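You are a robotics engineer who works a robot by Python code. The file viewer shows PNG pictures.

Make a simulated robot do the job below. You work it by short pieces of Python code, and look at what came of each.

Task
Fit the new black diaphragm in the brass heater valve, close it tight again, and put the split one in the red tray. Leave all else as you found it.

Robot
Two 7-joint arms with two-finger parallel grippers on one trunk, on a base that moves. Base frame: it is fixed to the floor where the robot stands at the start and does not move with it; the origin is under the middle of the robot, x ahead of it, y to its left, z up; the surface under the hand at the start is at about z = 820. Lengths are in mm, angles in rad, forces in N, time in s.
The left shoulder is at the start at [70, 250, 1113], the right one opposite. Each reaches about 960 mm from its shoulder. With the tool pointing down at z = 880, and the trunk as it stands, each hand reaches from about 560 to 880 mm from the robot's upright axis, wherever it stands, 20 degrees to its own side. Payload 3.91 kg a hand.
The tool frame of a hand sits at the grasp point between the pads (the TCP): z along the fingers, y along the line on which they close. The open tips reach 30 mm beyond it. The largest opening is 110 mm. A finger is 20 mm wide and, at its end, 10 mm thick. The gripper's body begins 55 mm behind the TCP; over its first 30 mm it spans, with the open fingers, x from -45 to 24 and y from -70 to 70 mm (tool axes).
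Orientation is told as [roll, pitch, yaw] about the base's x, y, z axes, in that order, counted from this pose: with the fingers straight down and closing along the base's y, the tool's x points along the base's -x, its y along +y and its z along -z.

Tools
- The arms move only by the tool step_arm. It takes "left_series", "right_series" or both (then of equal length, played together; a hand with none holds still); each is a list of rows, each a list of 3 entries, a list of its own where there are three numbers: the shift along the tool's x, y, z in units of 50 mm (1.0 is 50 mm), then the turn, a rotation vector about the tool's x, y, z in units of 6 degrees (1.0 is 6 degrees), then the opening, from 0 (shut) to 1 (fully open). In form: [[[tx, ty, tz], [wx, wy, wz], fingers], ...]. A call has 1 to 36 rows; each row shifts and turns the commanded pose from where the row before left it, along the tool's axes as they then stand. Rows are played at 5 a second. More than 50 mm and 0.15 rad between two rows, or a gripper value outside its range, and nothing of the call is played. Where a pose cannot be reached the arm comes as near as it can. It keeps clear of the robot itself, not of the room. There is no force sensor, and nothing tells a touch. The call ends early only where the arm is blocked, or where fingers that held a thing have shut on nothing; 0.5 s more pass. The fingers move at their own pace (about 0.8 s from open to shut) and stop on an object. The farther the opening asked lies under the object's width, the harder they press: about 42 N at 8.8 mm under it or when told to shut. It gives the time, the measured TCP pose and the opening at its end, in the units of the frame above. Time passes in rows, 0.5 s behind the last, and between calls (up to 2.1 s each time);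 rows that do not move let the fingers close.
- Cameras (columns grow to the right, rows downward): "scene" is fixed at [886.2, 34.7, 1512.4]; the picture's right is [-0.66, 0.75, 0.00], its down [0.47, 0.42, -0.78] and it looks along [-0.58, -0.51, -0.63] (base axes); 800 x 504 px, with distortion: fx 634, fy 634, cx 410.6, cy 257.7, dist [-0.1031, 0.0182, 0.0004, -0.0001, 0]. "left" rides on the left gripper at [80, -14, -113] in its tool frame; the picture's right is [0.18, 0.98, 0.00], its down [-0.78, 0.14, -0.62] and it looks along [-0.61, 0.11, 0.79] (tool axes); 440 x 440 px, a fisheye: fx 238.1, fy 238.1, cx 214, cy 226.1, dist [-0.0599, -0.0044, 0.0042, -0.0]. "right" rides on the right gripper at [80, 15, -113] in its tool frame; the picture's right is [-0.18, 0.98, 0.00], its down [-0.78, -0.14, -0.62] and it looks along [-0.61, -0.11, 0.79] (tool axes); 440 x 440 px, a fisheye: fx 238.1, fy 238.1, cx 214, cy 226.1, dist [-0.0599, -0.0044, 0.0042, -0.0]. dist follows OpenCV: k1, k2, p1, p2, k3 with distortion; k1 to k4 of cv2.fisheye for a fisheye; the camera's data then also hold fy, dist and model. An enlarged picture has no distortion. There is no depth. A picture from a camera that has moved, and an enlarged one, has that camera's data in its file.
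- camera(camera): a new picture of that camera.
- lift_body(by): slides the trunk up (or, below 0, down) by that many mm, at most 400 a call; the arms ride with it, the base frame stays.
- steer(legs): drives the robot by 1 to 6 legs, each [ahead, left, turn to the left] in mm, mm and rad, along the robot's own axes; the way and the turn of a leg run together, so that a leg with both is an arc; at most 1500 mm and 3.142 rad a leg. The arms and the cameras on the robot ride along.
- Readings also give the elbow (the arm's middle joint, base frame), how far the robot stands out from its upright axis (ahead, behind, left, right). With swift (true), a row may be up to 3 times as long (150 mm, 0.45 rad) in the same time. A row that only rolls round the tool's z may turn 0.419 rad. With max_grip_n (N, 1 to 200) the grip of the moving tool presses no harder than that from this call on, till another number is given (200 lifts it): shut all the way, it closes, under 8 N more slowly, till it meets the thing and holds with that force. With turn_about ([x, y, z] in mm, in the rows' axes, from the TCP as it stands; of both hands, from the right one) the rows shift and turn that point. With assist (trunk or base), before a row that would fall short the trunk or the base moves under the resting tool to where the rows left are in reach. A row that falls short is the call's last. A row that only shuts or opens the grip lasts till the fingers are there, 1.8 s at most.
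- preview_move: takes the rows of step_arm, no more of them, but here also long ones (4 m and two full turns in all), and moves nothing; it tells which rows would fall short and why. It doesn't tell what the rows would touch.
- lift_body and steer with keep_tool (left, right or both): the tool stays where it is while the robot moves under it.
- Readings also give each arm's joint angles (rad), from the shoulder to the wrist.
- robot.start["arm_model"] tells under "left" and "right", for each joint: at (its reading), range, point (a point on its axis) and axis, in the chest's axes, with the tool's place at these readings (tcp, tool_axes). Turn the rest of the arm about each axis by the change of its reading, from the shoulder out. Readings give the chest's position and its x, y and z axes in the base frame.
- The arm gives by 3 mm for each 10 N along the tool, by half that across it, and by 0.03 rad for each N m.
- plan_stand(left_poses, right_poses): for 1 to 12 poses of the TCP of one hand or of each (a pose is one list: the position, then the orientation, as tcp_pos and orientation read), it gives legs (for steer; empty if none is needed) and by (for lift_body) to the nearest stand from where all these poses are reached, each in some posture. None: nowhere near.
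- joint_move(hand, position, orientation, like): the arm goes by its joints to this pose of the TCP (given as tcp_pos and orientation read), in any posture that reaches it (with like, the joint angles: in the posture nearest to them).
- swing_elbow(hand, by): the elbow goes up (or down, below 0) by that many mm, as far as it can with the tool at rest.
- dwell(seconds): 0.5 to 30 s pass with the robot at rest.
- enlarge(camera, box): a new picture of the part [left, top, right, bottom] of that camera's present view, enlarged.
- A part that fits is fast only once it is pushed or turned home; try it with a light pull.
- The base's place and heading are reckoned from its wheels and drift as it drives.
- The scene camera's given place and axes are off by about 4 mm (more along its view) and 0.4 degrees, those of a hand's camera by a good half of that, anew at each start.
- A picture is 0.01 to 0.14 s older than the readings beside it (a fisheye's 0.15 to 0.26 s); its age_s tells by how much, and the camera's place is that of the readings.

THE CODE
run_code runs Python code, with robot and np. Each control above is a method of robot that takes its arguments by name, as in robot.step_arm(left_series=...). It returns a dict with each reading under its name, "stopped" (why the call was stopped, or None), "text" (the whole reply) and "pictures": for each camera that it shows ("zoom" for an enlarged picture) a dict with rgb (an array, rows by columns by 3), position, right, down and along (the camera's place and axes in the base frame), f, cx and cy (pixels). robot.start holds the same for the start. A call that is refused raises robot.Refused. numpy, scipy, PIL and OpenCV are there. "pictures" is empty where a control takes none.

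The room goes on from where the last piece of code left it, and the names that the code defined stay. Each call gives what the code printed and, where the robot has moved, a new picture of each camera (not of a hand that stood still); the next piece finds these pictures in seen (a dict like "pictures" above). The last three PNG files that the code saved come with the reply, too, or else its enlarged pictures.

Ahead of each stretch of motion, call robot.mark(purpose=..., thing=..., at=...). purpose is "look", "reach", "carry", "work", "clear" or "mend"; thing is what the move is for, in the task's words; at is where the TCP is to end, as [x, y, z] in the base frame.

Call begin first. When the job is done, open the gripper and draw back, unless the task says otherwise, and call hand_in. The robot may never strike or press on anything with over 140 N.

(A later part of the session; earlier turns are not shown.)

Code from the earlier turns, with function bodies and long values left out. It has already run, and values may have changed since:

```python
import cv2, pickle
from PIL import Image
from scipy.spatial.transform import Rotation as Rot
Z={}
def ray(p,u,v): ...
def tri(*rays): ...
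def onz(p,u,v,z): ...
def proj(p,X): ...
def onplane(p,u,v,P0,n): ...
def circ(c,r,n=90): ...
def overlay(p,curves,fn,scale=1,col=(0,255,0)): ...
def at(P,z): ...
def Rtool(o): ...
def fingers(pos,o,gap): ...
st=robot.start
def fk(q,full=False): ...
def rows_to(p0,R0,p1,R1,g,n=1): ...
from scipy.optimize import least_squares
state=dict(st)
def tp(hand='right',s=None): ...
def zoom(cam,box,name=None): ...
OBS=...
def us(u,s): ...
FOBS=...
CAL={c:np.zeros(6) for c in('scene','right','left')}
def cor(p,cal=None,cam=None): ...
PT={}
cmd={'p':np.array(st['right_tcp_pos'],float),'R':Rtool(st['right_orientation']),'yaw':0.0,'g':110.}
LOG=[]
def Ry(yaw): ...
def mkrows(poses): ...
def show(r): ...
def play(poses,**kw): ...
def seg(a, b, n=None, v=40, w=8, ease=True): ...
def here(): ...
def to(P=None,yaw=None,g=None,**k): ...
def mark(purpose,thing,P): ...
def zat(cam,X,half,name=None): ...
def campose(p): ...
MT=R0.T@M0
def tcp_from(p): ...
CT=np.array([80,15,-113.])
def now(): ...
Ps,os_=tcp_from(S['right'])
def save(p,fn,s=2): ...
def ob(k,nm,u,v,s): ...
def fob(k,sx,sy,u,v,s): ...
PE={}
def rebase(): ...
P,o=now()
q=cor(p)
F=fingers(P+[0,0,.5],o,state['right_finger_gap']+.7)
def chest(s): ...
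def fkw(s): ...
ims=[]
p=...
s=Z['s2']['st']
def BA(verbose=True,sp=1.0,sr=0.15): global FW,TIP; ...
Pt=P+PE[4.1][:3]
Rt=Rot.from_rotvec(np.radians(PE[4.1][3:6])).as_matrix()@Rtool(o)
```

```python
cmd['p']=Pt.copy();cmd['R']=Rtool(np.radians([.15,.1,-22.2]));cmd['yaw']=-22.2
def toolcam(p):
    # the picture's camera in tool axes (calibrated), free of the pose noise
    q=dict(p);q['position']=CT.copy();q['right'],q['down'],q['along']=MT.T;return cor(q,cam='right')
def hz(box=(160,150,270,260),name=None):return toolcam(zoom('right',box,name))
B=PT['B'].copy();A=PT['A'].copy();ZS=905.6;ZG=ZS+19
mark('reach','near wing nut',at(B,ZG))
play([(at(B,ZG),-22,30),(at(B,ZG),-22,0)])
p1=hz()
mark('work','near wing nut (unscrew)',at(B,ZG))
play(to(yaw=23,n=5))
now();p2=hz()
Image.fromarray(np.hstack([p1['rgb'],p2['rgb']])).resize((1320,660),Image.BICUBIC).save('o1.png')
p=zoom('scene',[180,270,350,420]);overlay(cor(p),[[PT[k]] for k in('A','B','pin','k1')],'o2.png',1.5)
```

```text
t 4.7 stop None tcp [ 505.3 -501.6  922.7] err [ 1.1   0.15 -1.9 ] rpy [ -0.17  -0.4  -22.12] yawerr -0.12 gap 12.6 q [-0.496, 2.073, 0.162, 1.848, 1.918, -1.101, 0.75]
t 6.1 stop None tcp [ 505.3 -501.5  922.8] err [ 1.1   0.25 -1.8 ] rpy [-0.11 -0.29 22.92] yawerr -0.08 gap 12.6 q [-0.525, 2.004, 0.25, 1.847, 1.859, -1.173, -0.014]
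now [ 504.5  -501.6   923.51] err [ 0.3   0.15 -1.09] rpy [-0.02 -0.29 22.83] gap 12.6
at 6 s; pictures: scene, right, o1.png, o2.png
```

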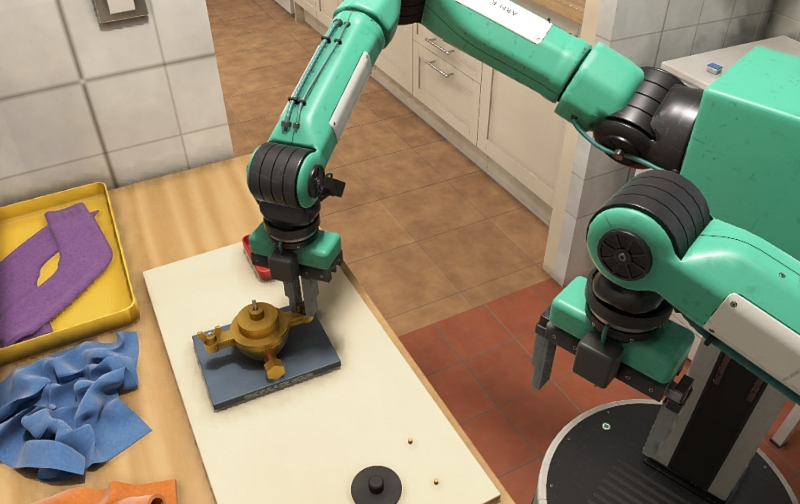

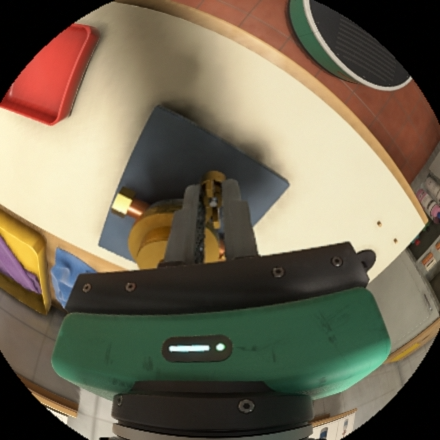

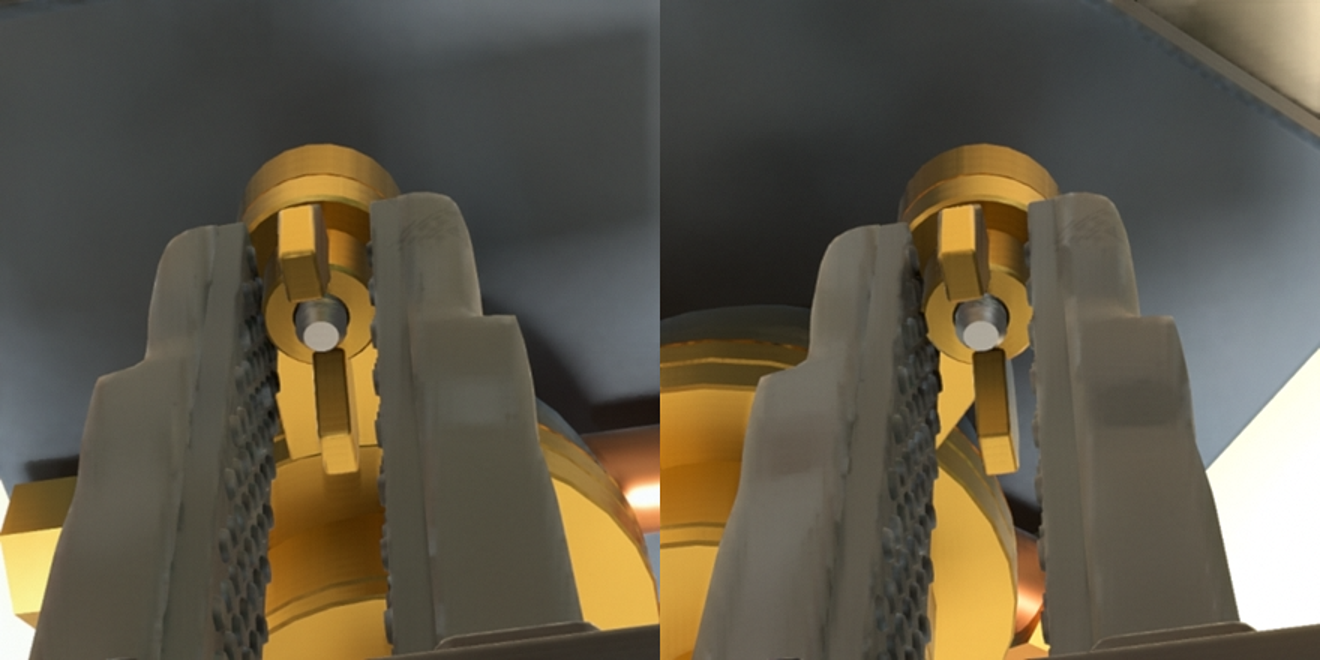

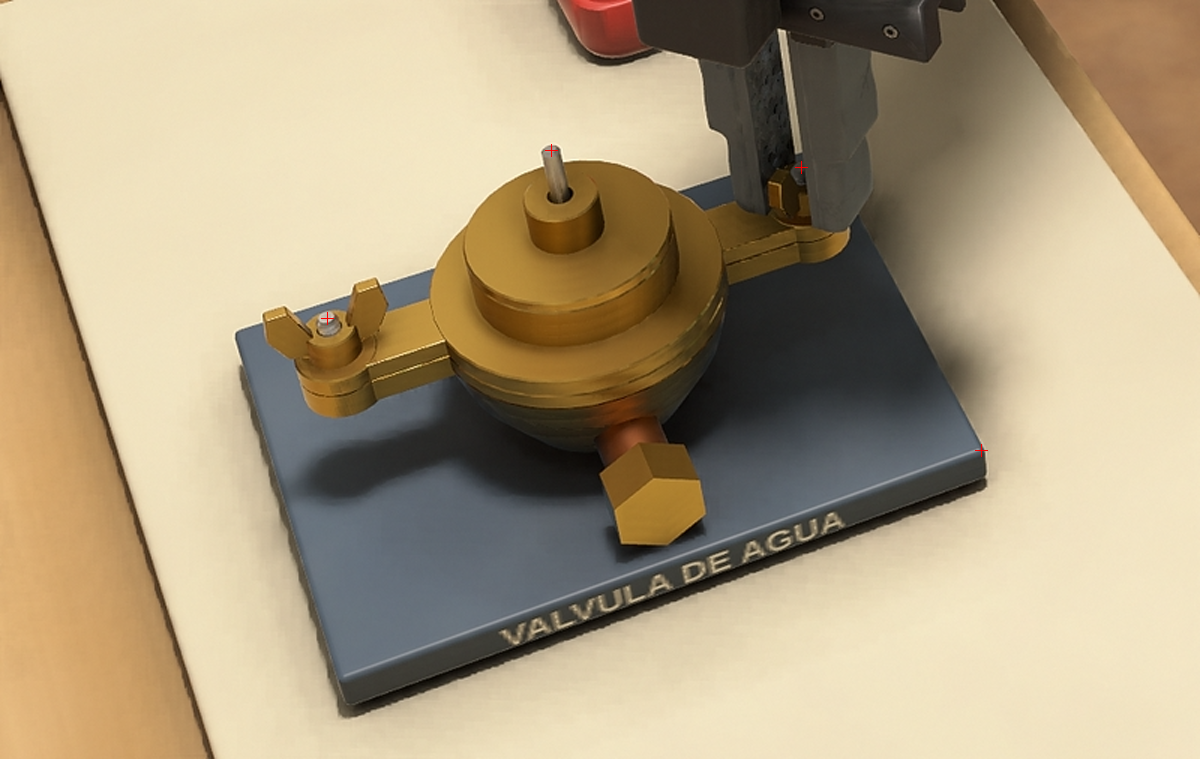

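```python
NB=(185,170,243,236)
pB45=hz(NB)
play(to(at(B,ZG+0.8),yaw=158,n=8))
now();p3=hz(NB)
def side(ps,fn='o1.png',s=1.5):
    im=np.hstack([p['rgb'] for p in ps]);Image.fromarray(cv2.resize(im,None,fx=s,fy=s,interpolation=cv2.INTER_CUBIC)).save(fn)
side([pB45,p3])
p=zoom('scene',[275,285,335,330]);save(p,'o2.png',1)
print(LOG[-1][1]['text'])
```

```text
t 8.2 stop None tcp [ 504.9 -501.6  923.1] err [ 0.7   0.15 -2.3 ] rpy [ -0.17  -0.06 158.19] yawerr 0.19 gap 12.6 q [-0.616, 1.906, 0.419, 1.843, 1.782, -1.283, -2.353]
now [ 504.03 -500.47  925.33] err [-0.17  1.28 -0.07] rpy [ -0.13   0.   158.15] gap 12.6
time: 8.2
left_tcp_pos: [493.9, -78.9, 1046.4]
left_orientation: [0.002, 0.002, 0.001]
left_finger_gap: 109.9
left_joint angles: [1.672, 0.131, -1.354, 1.665, -1.449, 1.787, -1.581]
left_elbow: [466.2, 285.6, 1156.4]
right_tcp_pos: [504.9, -501.6, 923.1]
right_orientation: [-0.003, -0.001, 2.761]
right_finger_gap: 12.6
right_joint angles: [-0.616, 1.906, 0.419, 1.843, 1.782, -1.283, -2.353]
right_elbow: [165.9, -625.8, 1214.8]
right joints allow a turn about the tool's z of: [5.76, -0.524]
trunk travel left (down, up): [-548.0, 392.0]
robot x, y, heading: [0.3, -1.8, 0.003]
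stands out: [600.0, 290.0, 344.0, 706.0]
chest position: [3.4, -2.3, 1111.4]
chest axes: [[1.0, 0.0001, -0.0035], [-0.0001, 1.0, 0.0014], [0.0035, -0.0014, 1.0]]
at 8 s; pictures: scene, right, o1.png, o2.png
```

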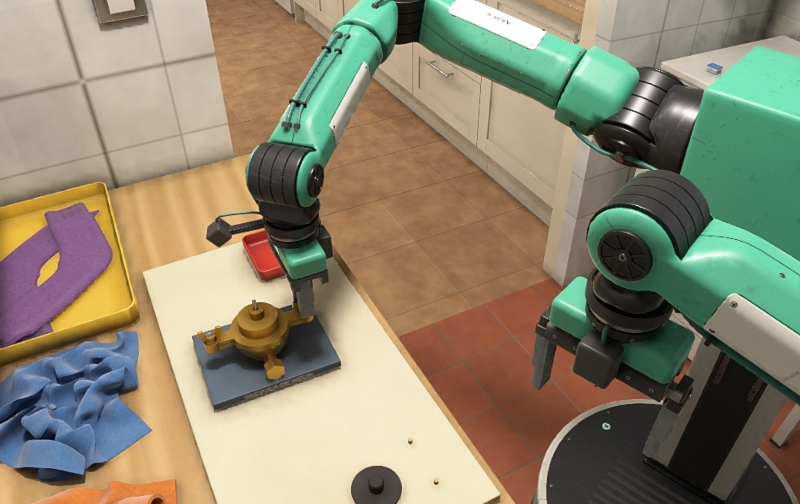

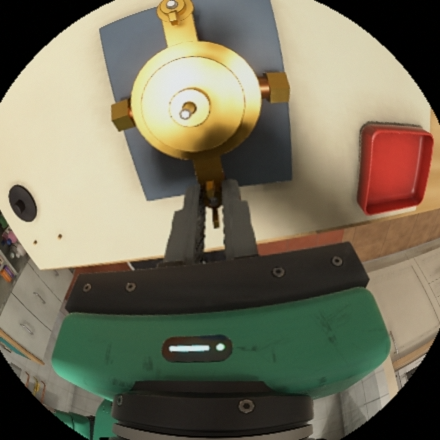

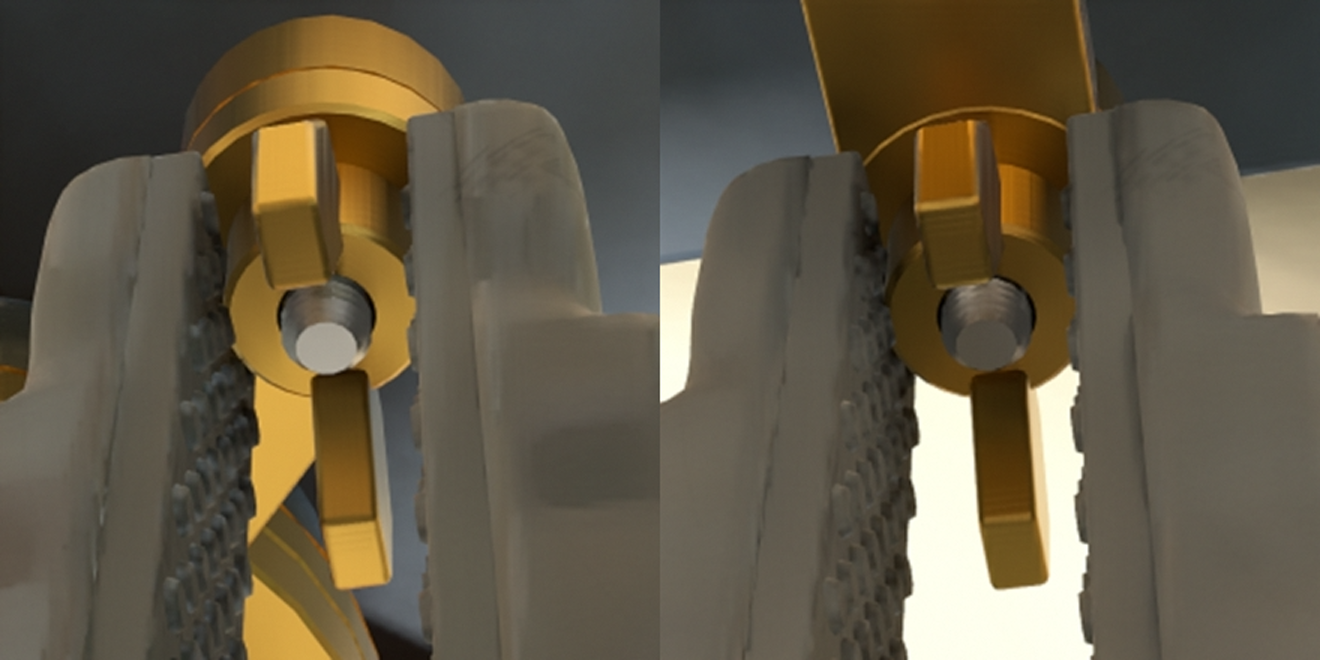

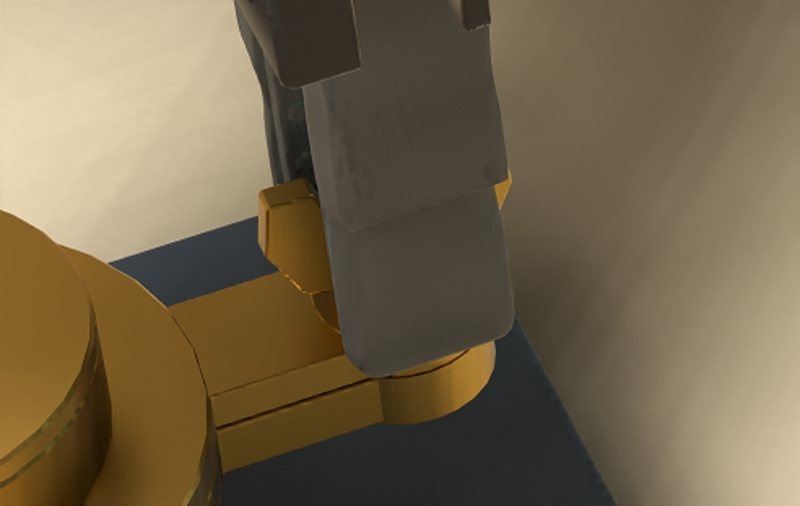

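```python
import time
for p,uv in((pB45,(326,347)),(p3,(325,345))):
    print(onplane(p,us(uv[0],1.5),us(uv[1],1.5),np.zeros(3),np.array([1.,0,0])))
ims=[zat('right',PT[nm],h,'r4'+nm)['rgb'] for nm,h in(('A',22),('pin',30),('peg1',25),('B',30))]
Image.fromarray(cv2.resize(np.vstack([np.hstack(ims[:2]),np.hstack(ims[2:])]),None,fx=1.5,fy=1.5,interpolation=cv2.INTER_CUBIC)).save('o1.png')
```

```text
[ 0.    0.1  18.47]
[ 0.    0.03 18.73]
at 8 s; pictures: o1.png
```

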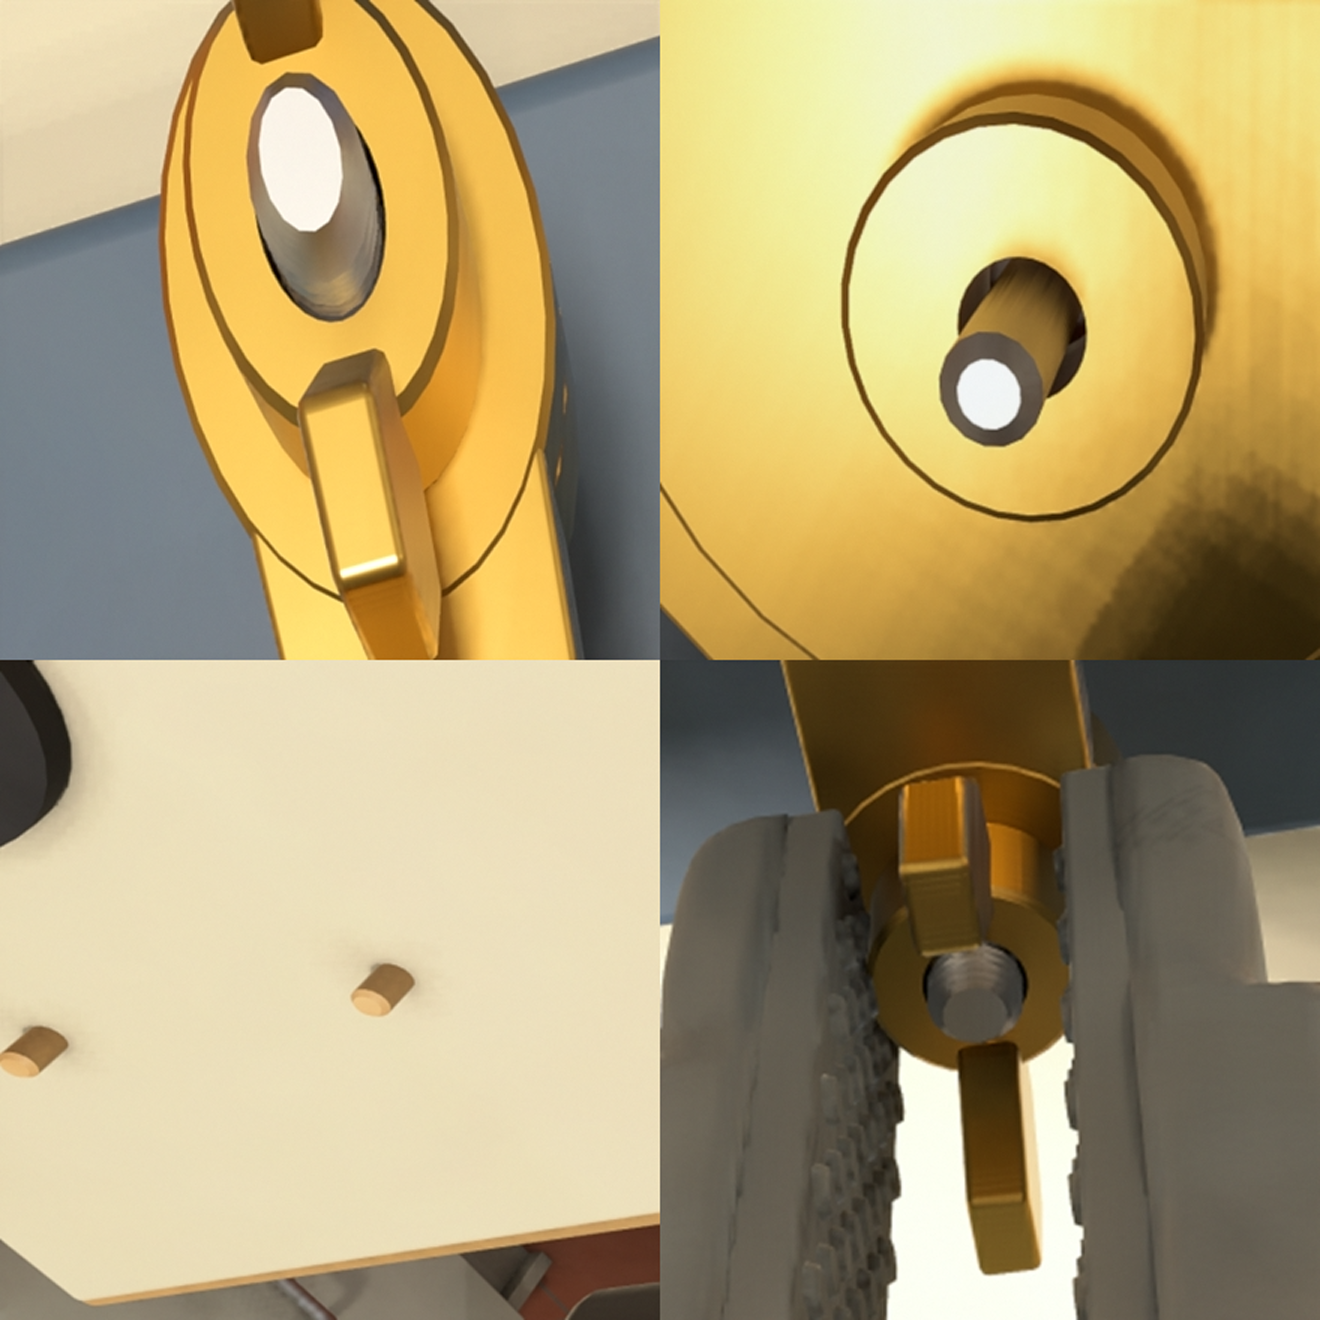

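```python
ob('r4A','A',300,159,1.5);ob('r4pin','pin',329,394,1.5);ob('r4pin','boss',362,330,1.5);ob('r4peg1','peg1',369,343,1.5);ob('r4peg1','peg2',18,405,1.5);ob('r4B','B',313,354,1.5)
BA()
s=Z['r4B']['st'];t=s['time']
Pt=s['right_tcp_pos']+PE[t][:3];Rt=Rot.from_rotvec(np.radians(PE[t][3:6])).as_matrix()@Rtool(s['right_orientation'])
print(Pt,np.degrees(Rot.from_matrix(Rt@np.diag([-1.,1,-1])).as_euler('xyz')),'stud in tool',Rt.T@(PT['B']-Pt))
```

```text
A [ 625.63 -551.54  905.77] [0.6  0.6  0.59]
B [ 504.23 -501.27  905.82] [0.5  0.49 0.57]
boss [ 565.   -526.28  923.02] [0.53 0.53 0.58]
k1 [ 509.34 -429.5   846.13] [0.65 0.62 0.85]
k4 [ 457.35 -555.6   845.96] [0.66 0.81 0.89]
knob [ 613.21 -261.39  850.71] [0.67 0.63 0.74]
peg1 [ 537.66 -275.27  838.59] [0.61 0.6  0.72]
peg2 [ 559.87 -214.45  838.6 ] [0.66 0.68 0.74]
pin [ 564.93 -526.34  939.63] [0.53 0.53 0.58]
pose 0.0 [-0.12  0.89 -1.24 -0.19 -0.05  0.14  0.77]
pose 2.6 [-0.62  0.06 -0.91 -0.08 -0.17  0.07  0.74]
pose 4.1 [ 1.04  1.38  1.59  0.04  0.21 -0.03  0.55]
pose 8.2 [ 0.27 -0.79 -0.62 -0.15  0.03 -0.22  0.  ]
{'scene': array([-2.75, -0.35,  4.36, -0.32,  0.03, -0.06]), 'right': array([ 0.18, -2.35,  1.51,  0.07, -0.05, -0.09]), 'left': array([-0.42,  0.61, -4.22,  0.1 , -0.04, -0.09])} tip [29.99  9.8 ] [0.2  0.07] cost 39.217370060657224
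('s3c1', 'k1', array([0.21, 0.3 ]))
('r3c4', 'k4', array([0.1 , 0.43]))
('s2', 'k4', array([ 0.4 , -0.25]))
('sFl', (-1, -1), array([0.66, 1.36]))
('sFl', (1, -1), array([0.49, 1.33]))
('rF1', (-1, -1), array([0.05, 0.33]))
[ 504.31 -501.25  924.71] [  0.02   0.03 157.93] stud in tool [-0.07  0.04 18.89]
at 8 s; pictures: none, as the robot has not moved
```

```python
PROF=np.cumsum([14,23,23,23,23,23,23,19,8,1])/180
def swing(P0,P1,y0,y1,g):
    P0,P1=np.array(P0,float),np.array(P1,float)
    return [(P0+(P1-P0)*s,y0+(y1-y0)*s,g) for s in PROF]
def stroke(Pxy,zg,zend,y0,y1,zs=None):
    h=here();Pg=at(Pxy,zg)
    return [(h[0],h[1],42)]+swing(h[0],Pg,h[1],y0,42)+[(Pg,y0,0)]+swing(Pg,at(Pxy,zend),y0,y1,0)
t0=time.time()
play(stroke(B,925.8,927.5,-22,158));nB=2
now();p4=hz(NB);side([p3,p4])
p=zoom('scene',[275,285,335,330]);save(p,'o2.png',1);print(time.time()-t0)
```

```text
t 13.6 stop None tcp [ 504.9 -501.9  925.3] err [ 0.7  -0.15 -2.2 ] rpy [  0.06   0.4  158.31] yawerr 0.31 gap 12.6 q [-0.611, 1.904, 0.417, 1.848, 1.773, -1.285, -2.347]
now [ 504.68 -500.77  924.85] err [ 0.48  0.98 -2.65] rpy [  0.09   0.31 158.21] gap 12.6
9.616119623184204
at 14 s; pictures: scene, o1.png, o2.png
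```

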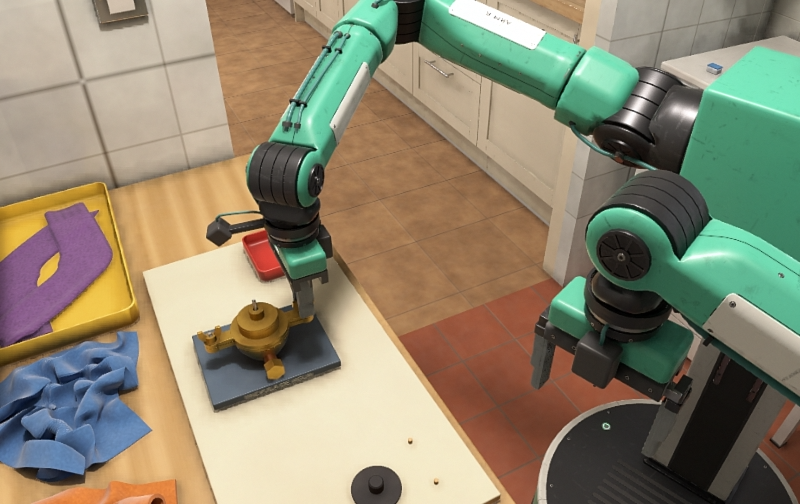

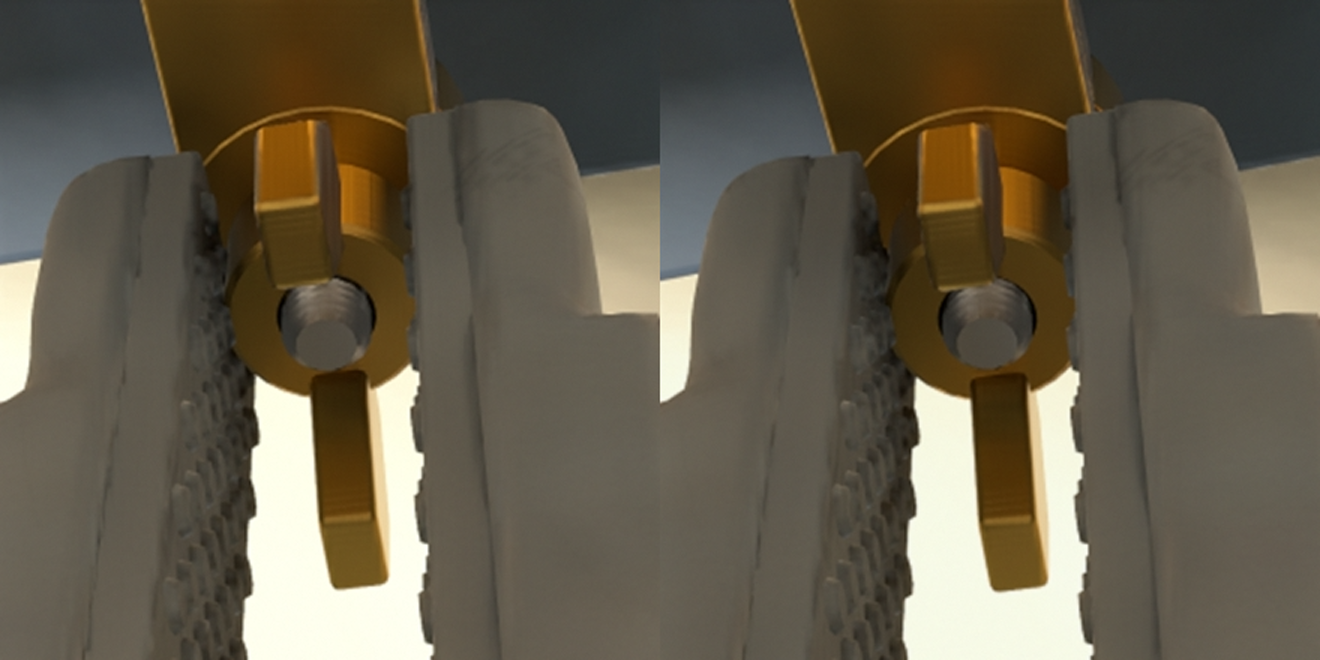

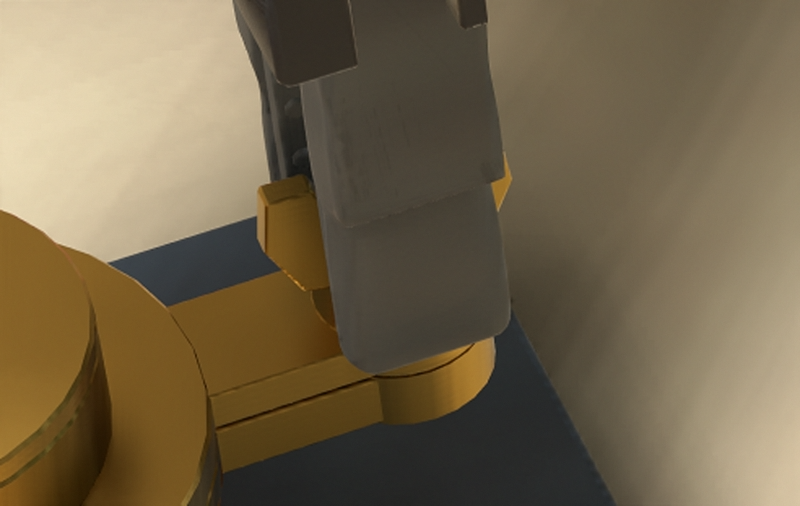

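```python
def match(ref,img,box,sr=60):
    x0,y0,x1,y1=box;T=ref[y0:y1,x0:x1].astype(np.float32)
    X0,Y0=max(0,x0-sr),max(0,y0-sr);I=img[Y0:y1+sr,X0:x1+sr].astype(np.float32)
    m=cv2.matchTemplate(I,T,cv2.TM_CCOEFF_NORMED);_,mx,_,(u,v)=cv2.minMaxLoc(m)
    f=lambda a,b,c:0.5*(a-c)/(a-2*b+c)
    du=f(*m[v,u-1:u+2]) if 0<u<m.shape[1]-1 else 0;dv=f(*m[v-1:v+2,u]) if 0<v<m.shape[0]-1 else 0
    return np.array([u+du+X0-x0,v+dv+Y0-y0]),mx
refB=p;pxmm=(proj(cor(p),B+[0,0,1])-proj(cor(p),B))[0];print(pxmm)
rise=0;pics=[];hp=[]
for i in range(4):
    zg=925.8+0.5*(nB-1)
    play(stroke(B,zg,zg+2,-22,158));nB+=1
    p=zoom('scene',[275,285,335,330]);pics.append(p);hp.append(hz(NB))
    d,q=match(refB['rgb'],p['rgb'],(245,178,290,260));print(nB,d,q,d[1]/pxmm[1])
    dr=d[1]/pxmm[1]-rise;rise+=dr
    if dr>1.1 or dr<0.1:break
side(hp,'o1.png',1);Image.fromarray(np.hstack([p['rgb'][100:450,220:560] for p in pics])).save('o2.png')
```

```text
[-0.86 -5.87]
t 19.1 stop None tcp [ 504.9 -502.   925.2] err [ 0.7  -0.25 -3.1 ] rpy [ -0.06   0.4  158.31] yawerr 0.31 gap 12.6 q [-0.614, 1.901, 0.422, 1.848, 1.77, -1.286, -2.346]
3 [-0.84 -3.04] 0.9665777087211609 0.5179894782076544
t 24.5 stop None tcp [ 504.6 -502.   925.8] err [ 0.4  -0.25 -3.  ] rpy [ -0.23   0.11 158.08] yawerr 0.08 gap 12.6 q [-0.614, 1.899, 0.426, 1.847, 1.775, -1.292, -2.346]
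4 [-2.06 -7.48] 0.9268645644187927 1.2744624131868896
t 30.0 stop None tcp [ 505.7 -502.8  924.9] err [ 1.5  -1.05 -4.4 ] rpy [ -0.17   0.06 157.91] yawerr -0.09 gap 12.6 q [-0.614, 1.902, 0.426, 1.845, 1.778, -1.293, -2.344]
5 [ -3.85 -12.74] 0.8786718249320984 2.170502518842756
t 35.4 stop None tcp [ 503.9 -501.3  926.5] err [-0.3   0.45 -3.3 ] rpy [ -0.17   0.06 158.14] yawerr 0.14 gap 12.5 q [-0.616, 1.899, 0.431, 1.847, 1.775, -1.295, -2.346]
6 [ -5.95 -18.93] 0.8246307969093323 3.224862744808042
at 35 s; pictures: scene, o1.png, o2.png
```

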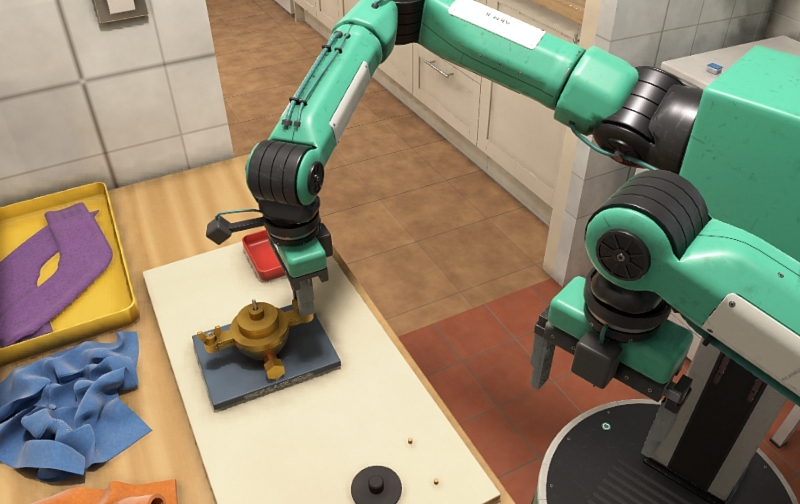

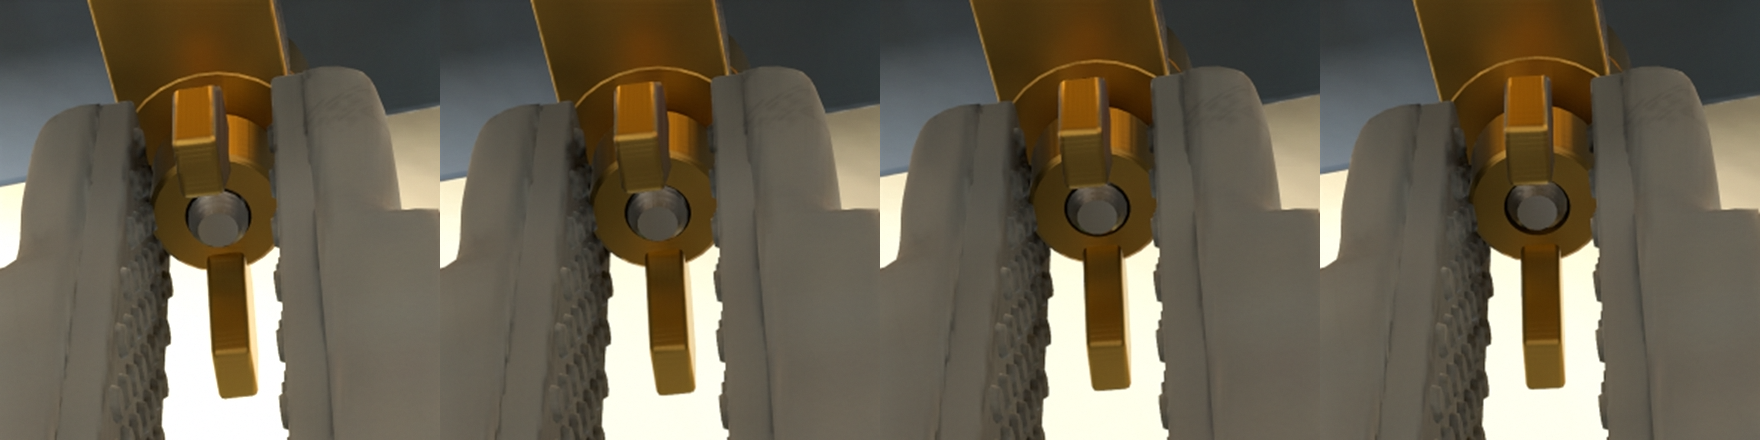

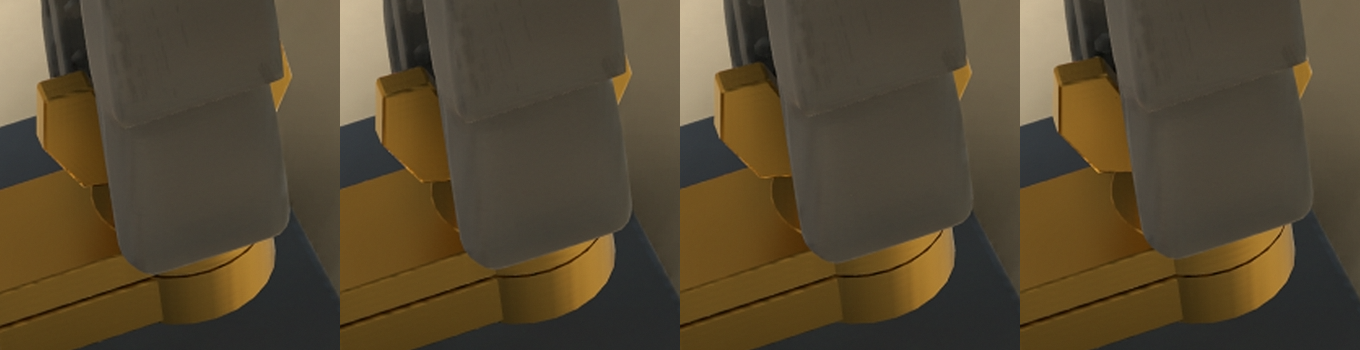

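```python
refH=p3
def nutpose(p,zw=11.5):
    d1,q1=match(refH['rgb'],p['rgb'],(165,75,228,150),30);d2,q2=match(refH['rgb'],p['rgb'],(208,335,268,400),30)
    w1=onz(p,*(np.array([191,107])+d1),zw);w2=onz(p,*(np.array([237,368])+d2),zw);d=w1-w2
    return np.degrees(np.arctan2(-d[1],d[0])),(w1+w2)/2,round(q1,2),round(q2,2)   # angle: + = nut ahead anticlockwise from above
for p in [p3,p4]+hp:print(nutpose(p))
def fingerz(p,ref):return match(ref['rgb'],p['rgb'],(325,170,515,240))
for p in pics:print(fingerz(p,refB))
ang=nutpose(hp[-1])[0];zprev=fingerz(pics[-1],refB)[0][1]/pxmm[1]
pics=[];hp=[]
for i in range(4):
    zg=925.8+0.5*(nB-1)
    play(stroke(B,zg,zg+2.3,-23+float(np.clip(ang,-4,4)),158));nB+=1
    p=zoom('scene',[275,285,335,330]);pics.append(p);hp.append(hz(NB));np_=nutpose(hp[-1]);ang=np_[0]
    d,q=fingerz(p,refB);z=d[1]/pxmm[1];print(nB,d,q,z,np_)
    dr=z-zprev;zprev=z
    if dr>1.5 or dr<-0.3 or q<0.6:break
side(hp,'o1.png',1);Image.fromarray(np.hstack([p['rgb'][100:450,220:560] for p in pics])).save('o2.png')
```

```text
(np.float64(-1.819067777644133), array([ 2.84,  0.49, 11.5 ]), 1.0, 1.0)
(np.float64(-2.148142292326787), array([ 2.68,  0.49, 11.5 ]), 0.93, 1.0)
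(np.float64(-2.405515361424286), array([ 2.2,  0.4, 11.5]), 0.9, 1.0)
(np.float64(-3.0890191911575653), array([ 2.62,  0.44, 11.5 ]), 0.88, 0.99)
(np.float64(-4.574583850993661), array([ 3.11,  0.52, 11.5 ]), 0.78, 0.98)
(np.float64(-6.548417532341887), array([ 3.31,  0.61, 11.5 ]), 0.64, 0.95)
(array([-1.21,  0.12], dtype=float32), 0.9804426431655884)
(array([ 0.29, -5.  ], dtype=float32), 0.9726347923278809)
(array([  1.66, -11.3 ], dtype=float32), 0.9667727947235107)
(array([  2.07, -15.17], dtype=float32), 0.9292130470275879)
t 40.9 stop None tcp [ 503.7 -502.2  925.8] err [-0.5  -0.45 -4.8 ] rpy [ -0.06   0.4  158.31] yawerr 0.31 gap 12.6 q [-0.614, 1.897, 0.431, 1.847, 1.772, -1.295, -2.347]
7 [ -4.66 -14.99] 0.9318714737892151 2.553972397848052 (np.float64(-3.083214136434509), array([ 2.11,  0.46, 11.5 ]), 0.85, 0.99)
t 46.3 stop None tcp [ 505.6 -501.8  926.6] err [ 1.4  -0.05 -4.5 ] rpy [ -0.29   0.34 158.31] yawerr 0.31 gap 12.6 q [-0.613, 1.894, 0.431, 1.85, 1.768, -1.297, -2.347]
8 [ -3.17 -25.  ] 0.9722430109977722 4.2580346068916235 (np.float64(0.25379067977075803), array([ 3.08,  0.48, 11.5 ]), 0.88, 0.99)
at 46 s; pictures: scene, o1.png, o2.png
```

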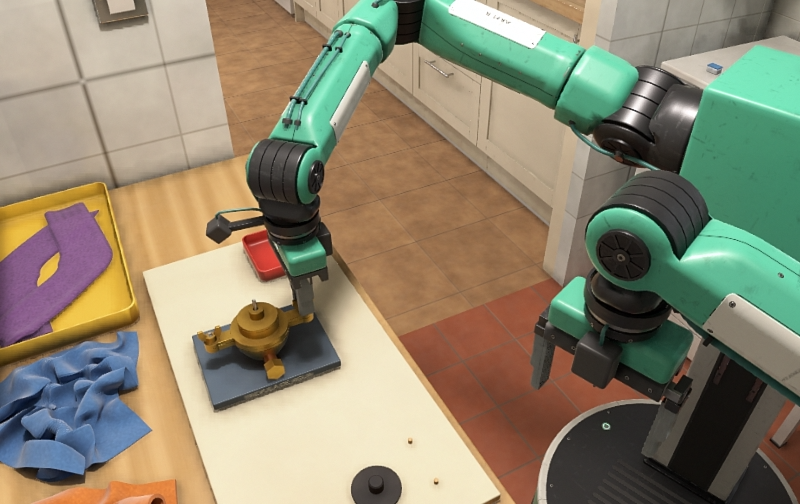

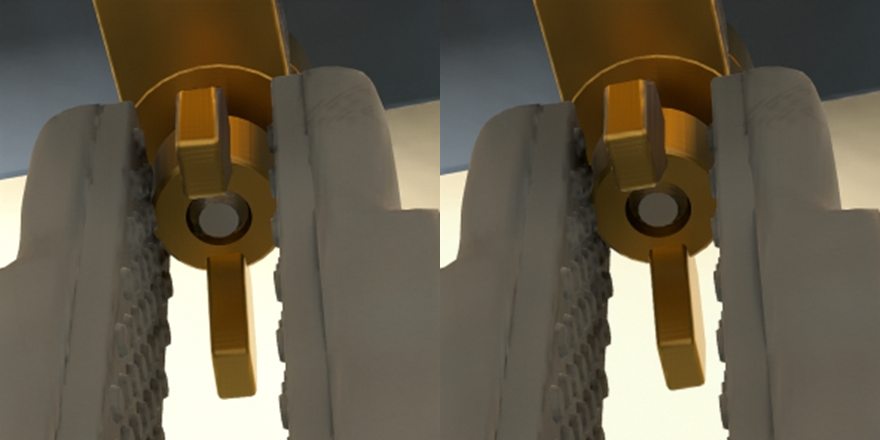

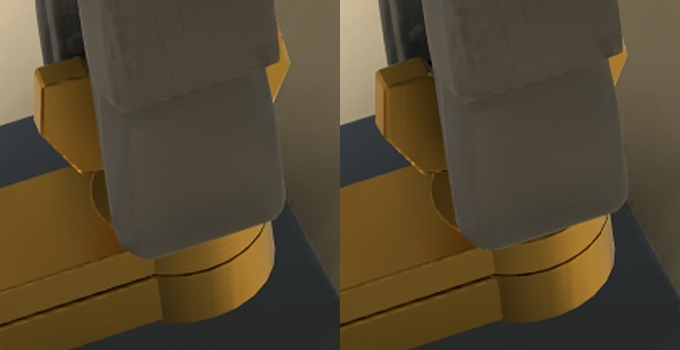

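```python
def wingrise(p,ang,rise):
    # left wing edge against the reference, corrected for the nut's angle
    d,q=match(refB['rgb'],p['rgb'],(250,165,290,215),90);return (d[1]-1.2*(ang+2.1))/pxmm[1]+1.0,q
print([wingrise(p,nutpose(h)[0],0) for p,h in zip(pics,hp)])
zprev=wingrise(pics[-1],ang,0)[0]
pics=[];hp=[]
for i in range(4):
    zg=925.8+0.5*(nB-1)
    play(stroke(B,zg,zg+2.3,-23+float(np.clip(ang,-4,4)),158));nB+=1
    p=zoom('scene',[275,285,335,330]);pics.append(p);hp.append(hz(NB));np_=nutpose(hp[-1]);ang=np_[0]
    z,q=wingrise(p,ang,0);print(nB,q,z,np_)
    dr=z-zprev;zprev=z
    if dr>1.2 or dr<-0.1 or q<0.6:break
side(hp,'o1.png',1);Image.fromarray(np.hstack([p['rgb'][100:450,220:560] for p in pics])).save('o2.png')
```

```text
[(np.float64(3.691532740465089), 0.9597733616828918), (np.float64(4.226072995425337), 0.9837231636047363)]
t 51.6 stop None tcp [ 504.2 -503.7  931.5] err [-0.   -1.95 -0.1 ] rpy [  0.     0.17 157.79] yawerr -0.21 gap 12.6 q [-0.613, 1.895, 0.436, 1.845, 1.773, -1.306, -2.342]
9 0.9858489632606506 7.633504271805857 (np.float64(1.3865818304813229), array([ 3.14,  0.42, 11.5 ]), 0.88, 0.97)
at 52 s; pictures: scene, o1.png, o2.png
```

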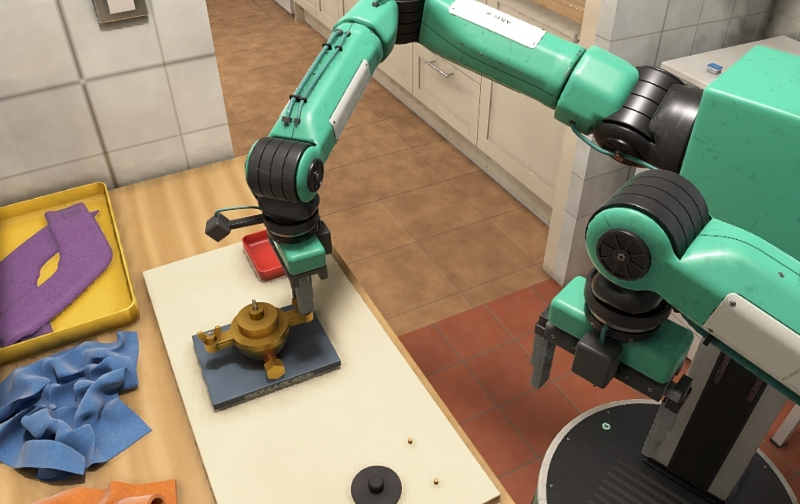

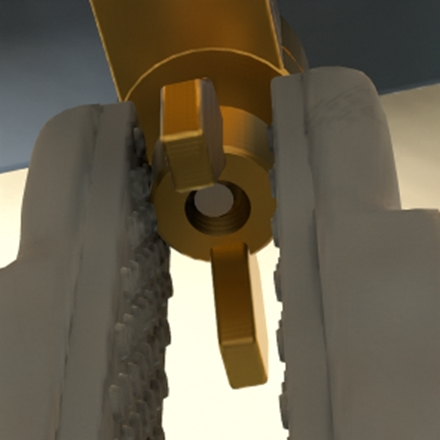

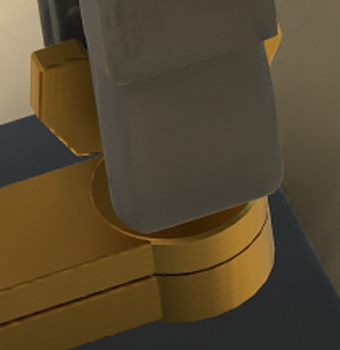

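```python
mark('carry','near wing nut (to its peg)',at(PT['peg2'],863))
play([(at(B,z),158,0) for z in(936,941,950,962)])
now();p=hz(NB);print(nutpose(p));side([hp[-1],p]);pHeldB=p
rows,_,_=mkrows(to(at(PT['peg2'],900),45,n=18)+[(at(PT['peg2'],863),45,0),(at(PT['peg2'],863),45,30)])
print(robot.preview_move(right_series=rows)['text'])
p=zoom('scene',[270,265,340,325],'s5');save(p,'o2.png',1.5)
```

```text
t 52.9 stop None tcp [ 503.4 -503.8  959.8] err [-0.8  -2.05 -2.2 ] rpy [  0.06   0.34 157.79] yawerr -0.21 gap 12.6 q [-0.553, 1.899, 0.447, 1.84, 1.799, -1.37, -2.347]
now [ 505.95 -502.35  960.3 ] err [ 1.75 -0.6  -1.7 ] rpy [  0.27   0.16 157.58] gap 12.6
(np.float64(-0.7317978834114085), array([ 3.1 ,  0.98, 11.5 ]), 0.3, 0.96)
every row is in reach
at 53 s; pictures: scene, right, o1.png, o2.png
```

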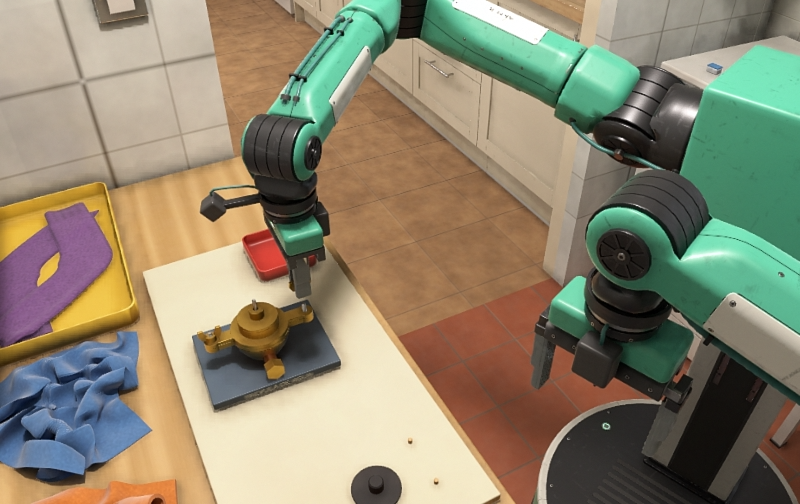

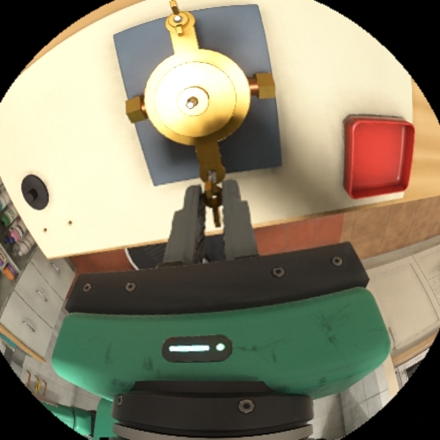

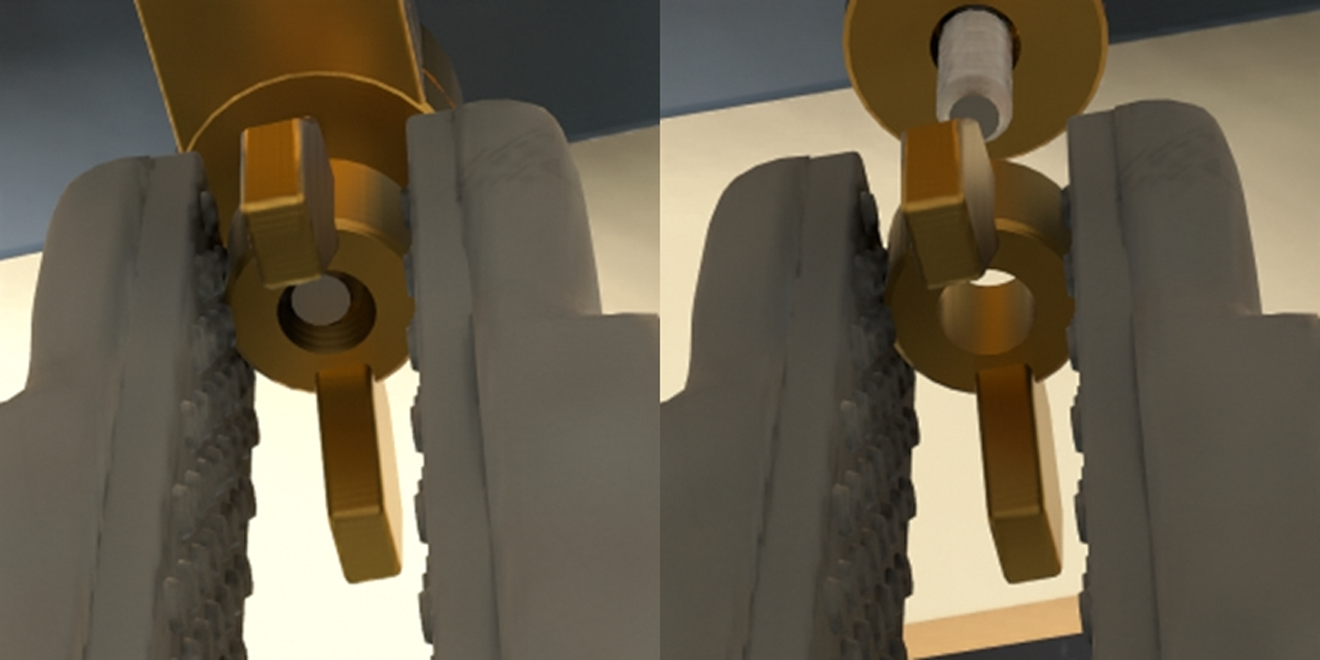

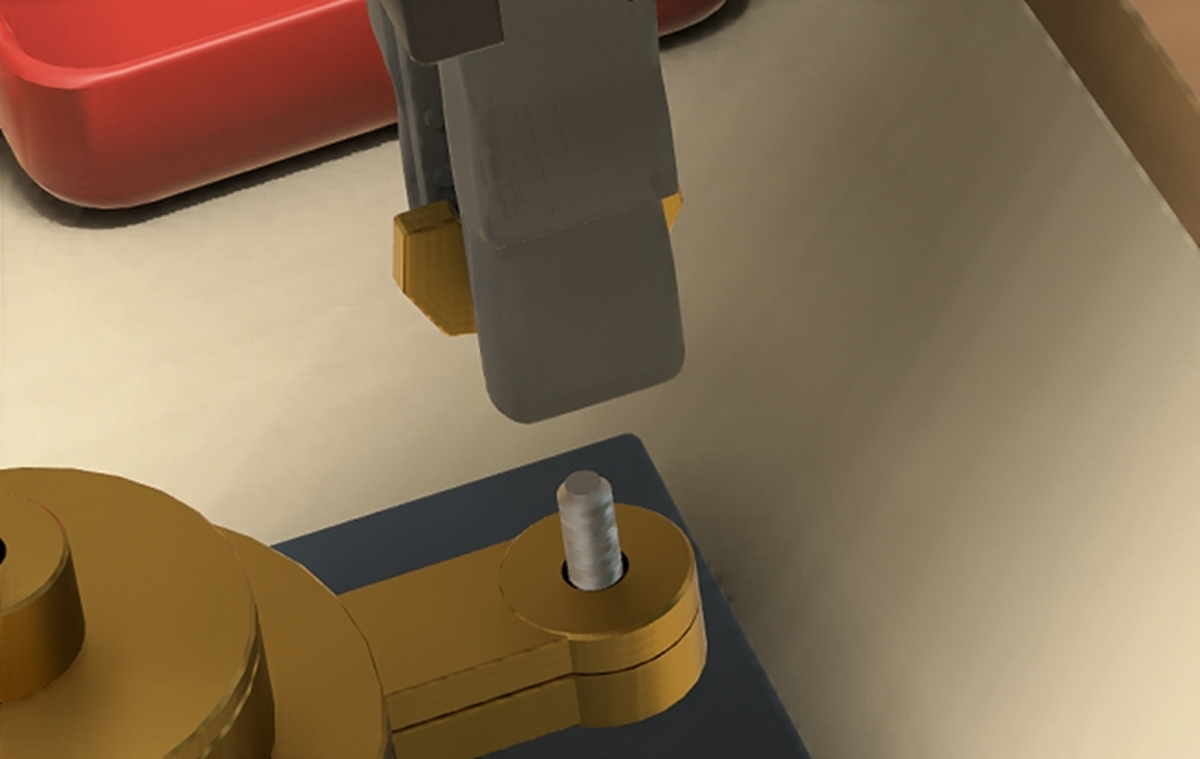

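```python
q=cor(Z['sD'])
overlay(q,[circ(PT['peg2'],2),circ(PT['peg2']-[0,0,8],2.8),circ(PT['peg1'],2),circ(PT['peg1']-[0,0,8],2.8),circ(PT['knob'],7.5),circ(at(PT['knob'],834),9),circ(at(PT['knob'],834),29.5),circ(at(PT['knob'],830.6),29.5)],'o3.png',1.5)
G2=PT['peg2'].copy();G1=PT['peg1'].copy()
play(to(at(G2,879),45,n=17))
P,o=now()
p=hz(NB,'r6');save(p,'o1.png',2)
ps=zat('scene',G2+[0,0,8],26,'s6');overlay(cor(ps),fingers(P,o,13.3)+[circ(G2,2)],'o2.png',1.5)
```

```text
t 56.8 stop None tcp [ 559.1 -217.   876.8] err [-0.77 -2.55 -2.2 ] rpy [ 0.   -0.29 45.21] yawerr 0.21 gap 12.6 q [-1.026, 2.552, 0.709, 1.88, 1.899, -0.956, 0.199]
now [ 560.13 -216.36  877.31] err [ 0.26 -1.91 -1.69] rpy [ 0.06 -0.38 45.22] gap 12.6
at 57 s; pictures: scene, right, o3.png, o1.png, o2.png
```

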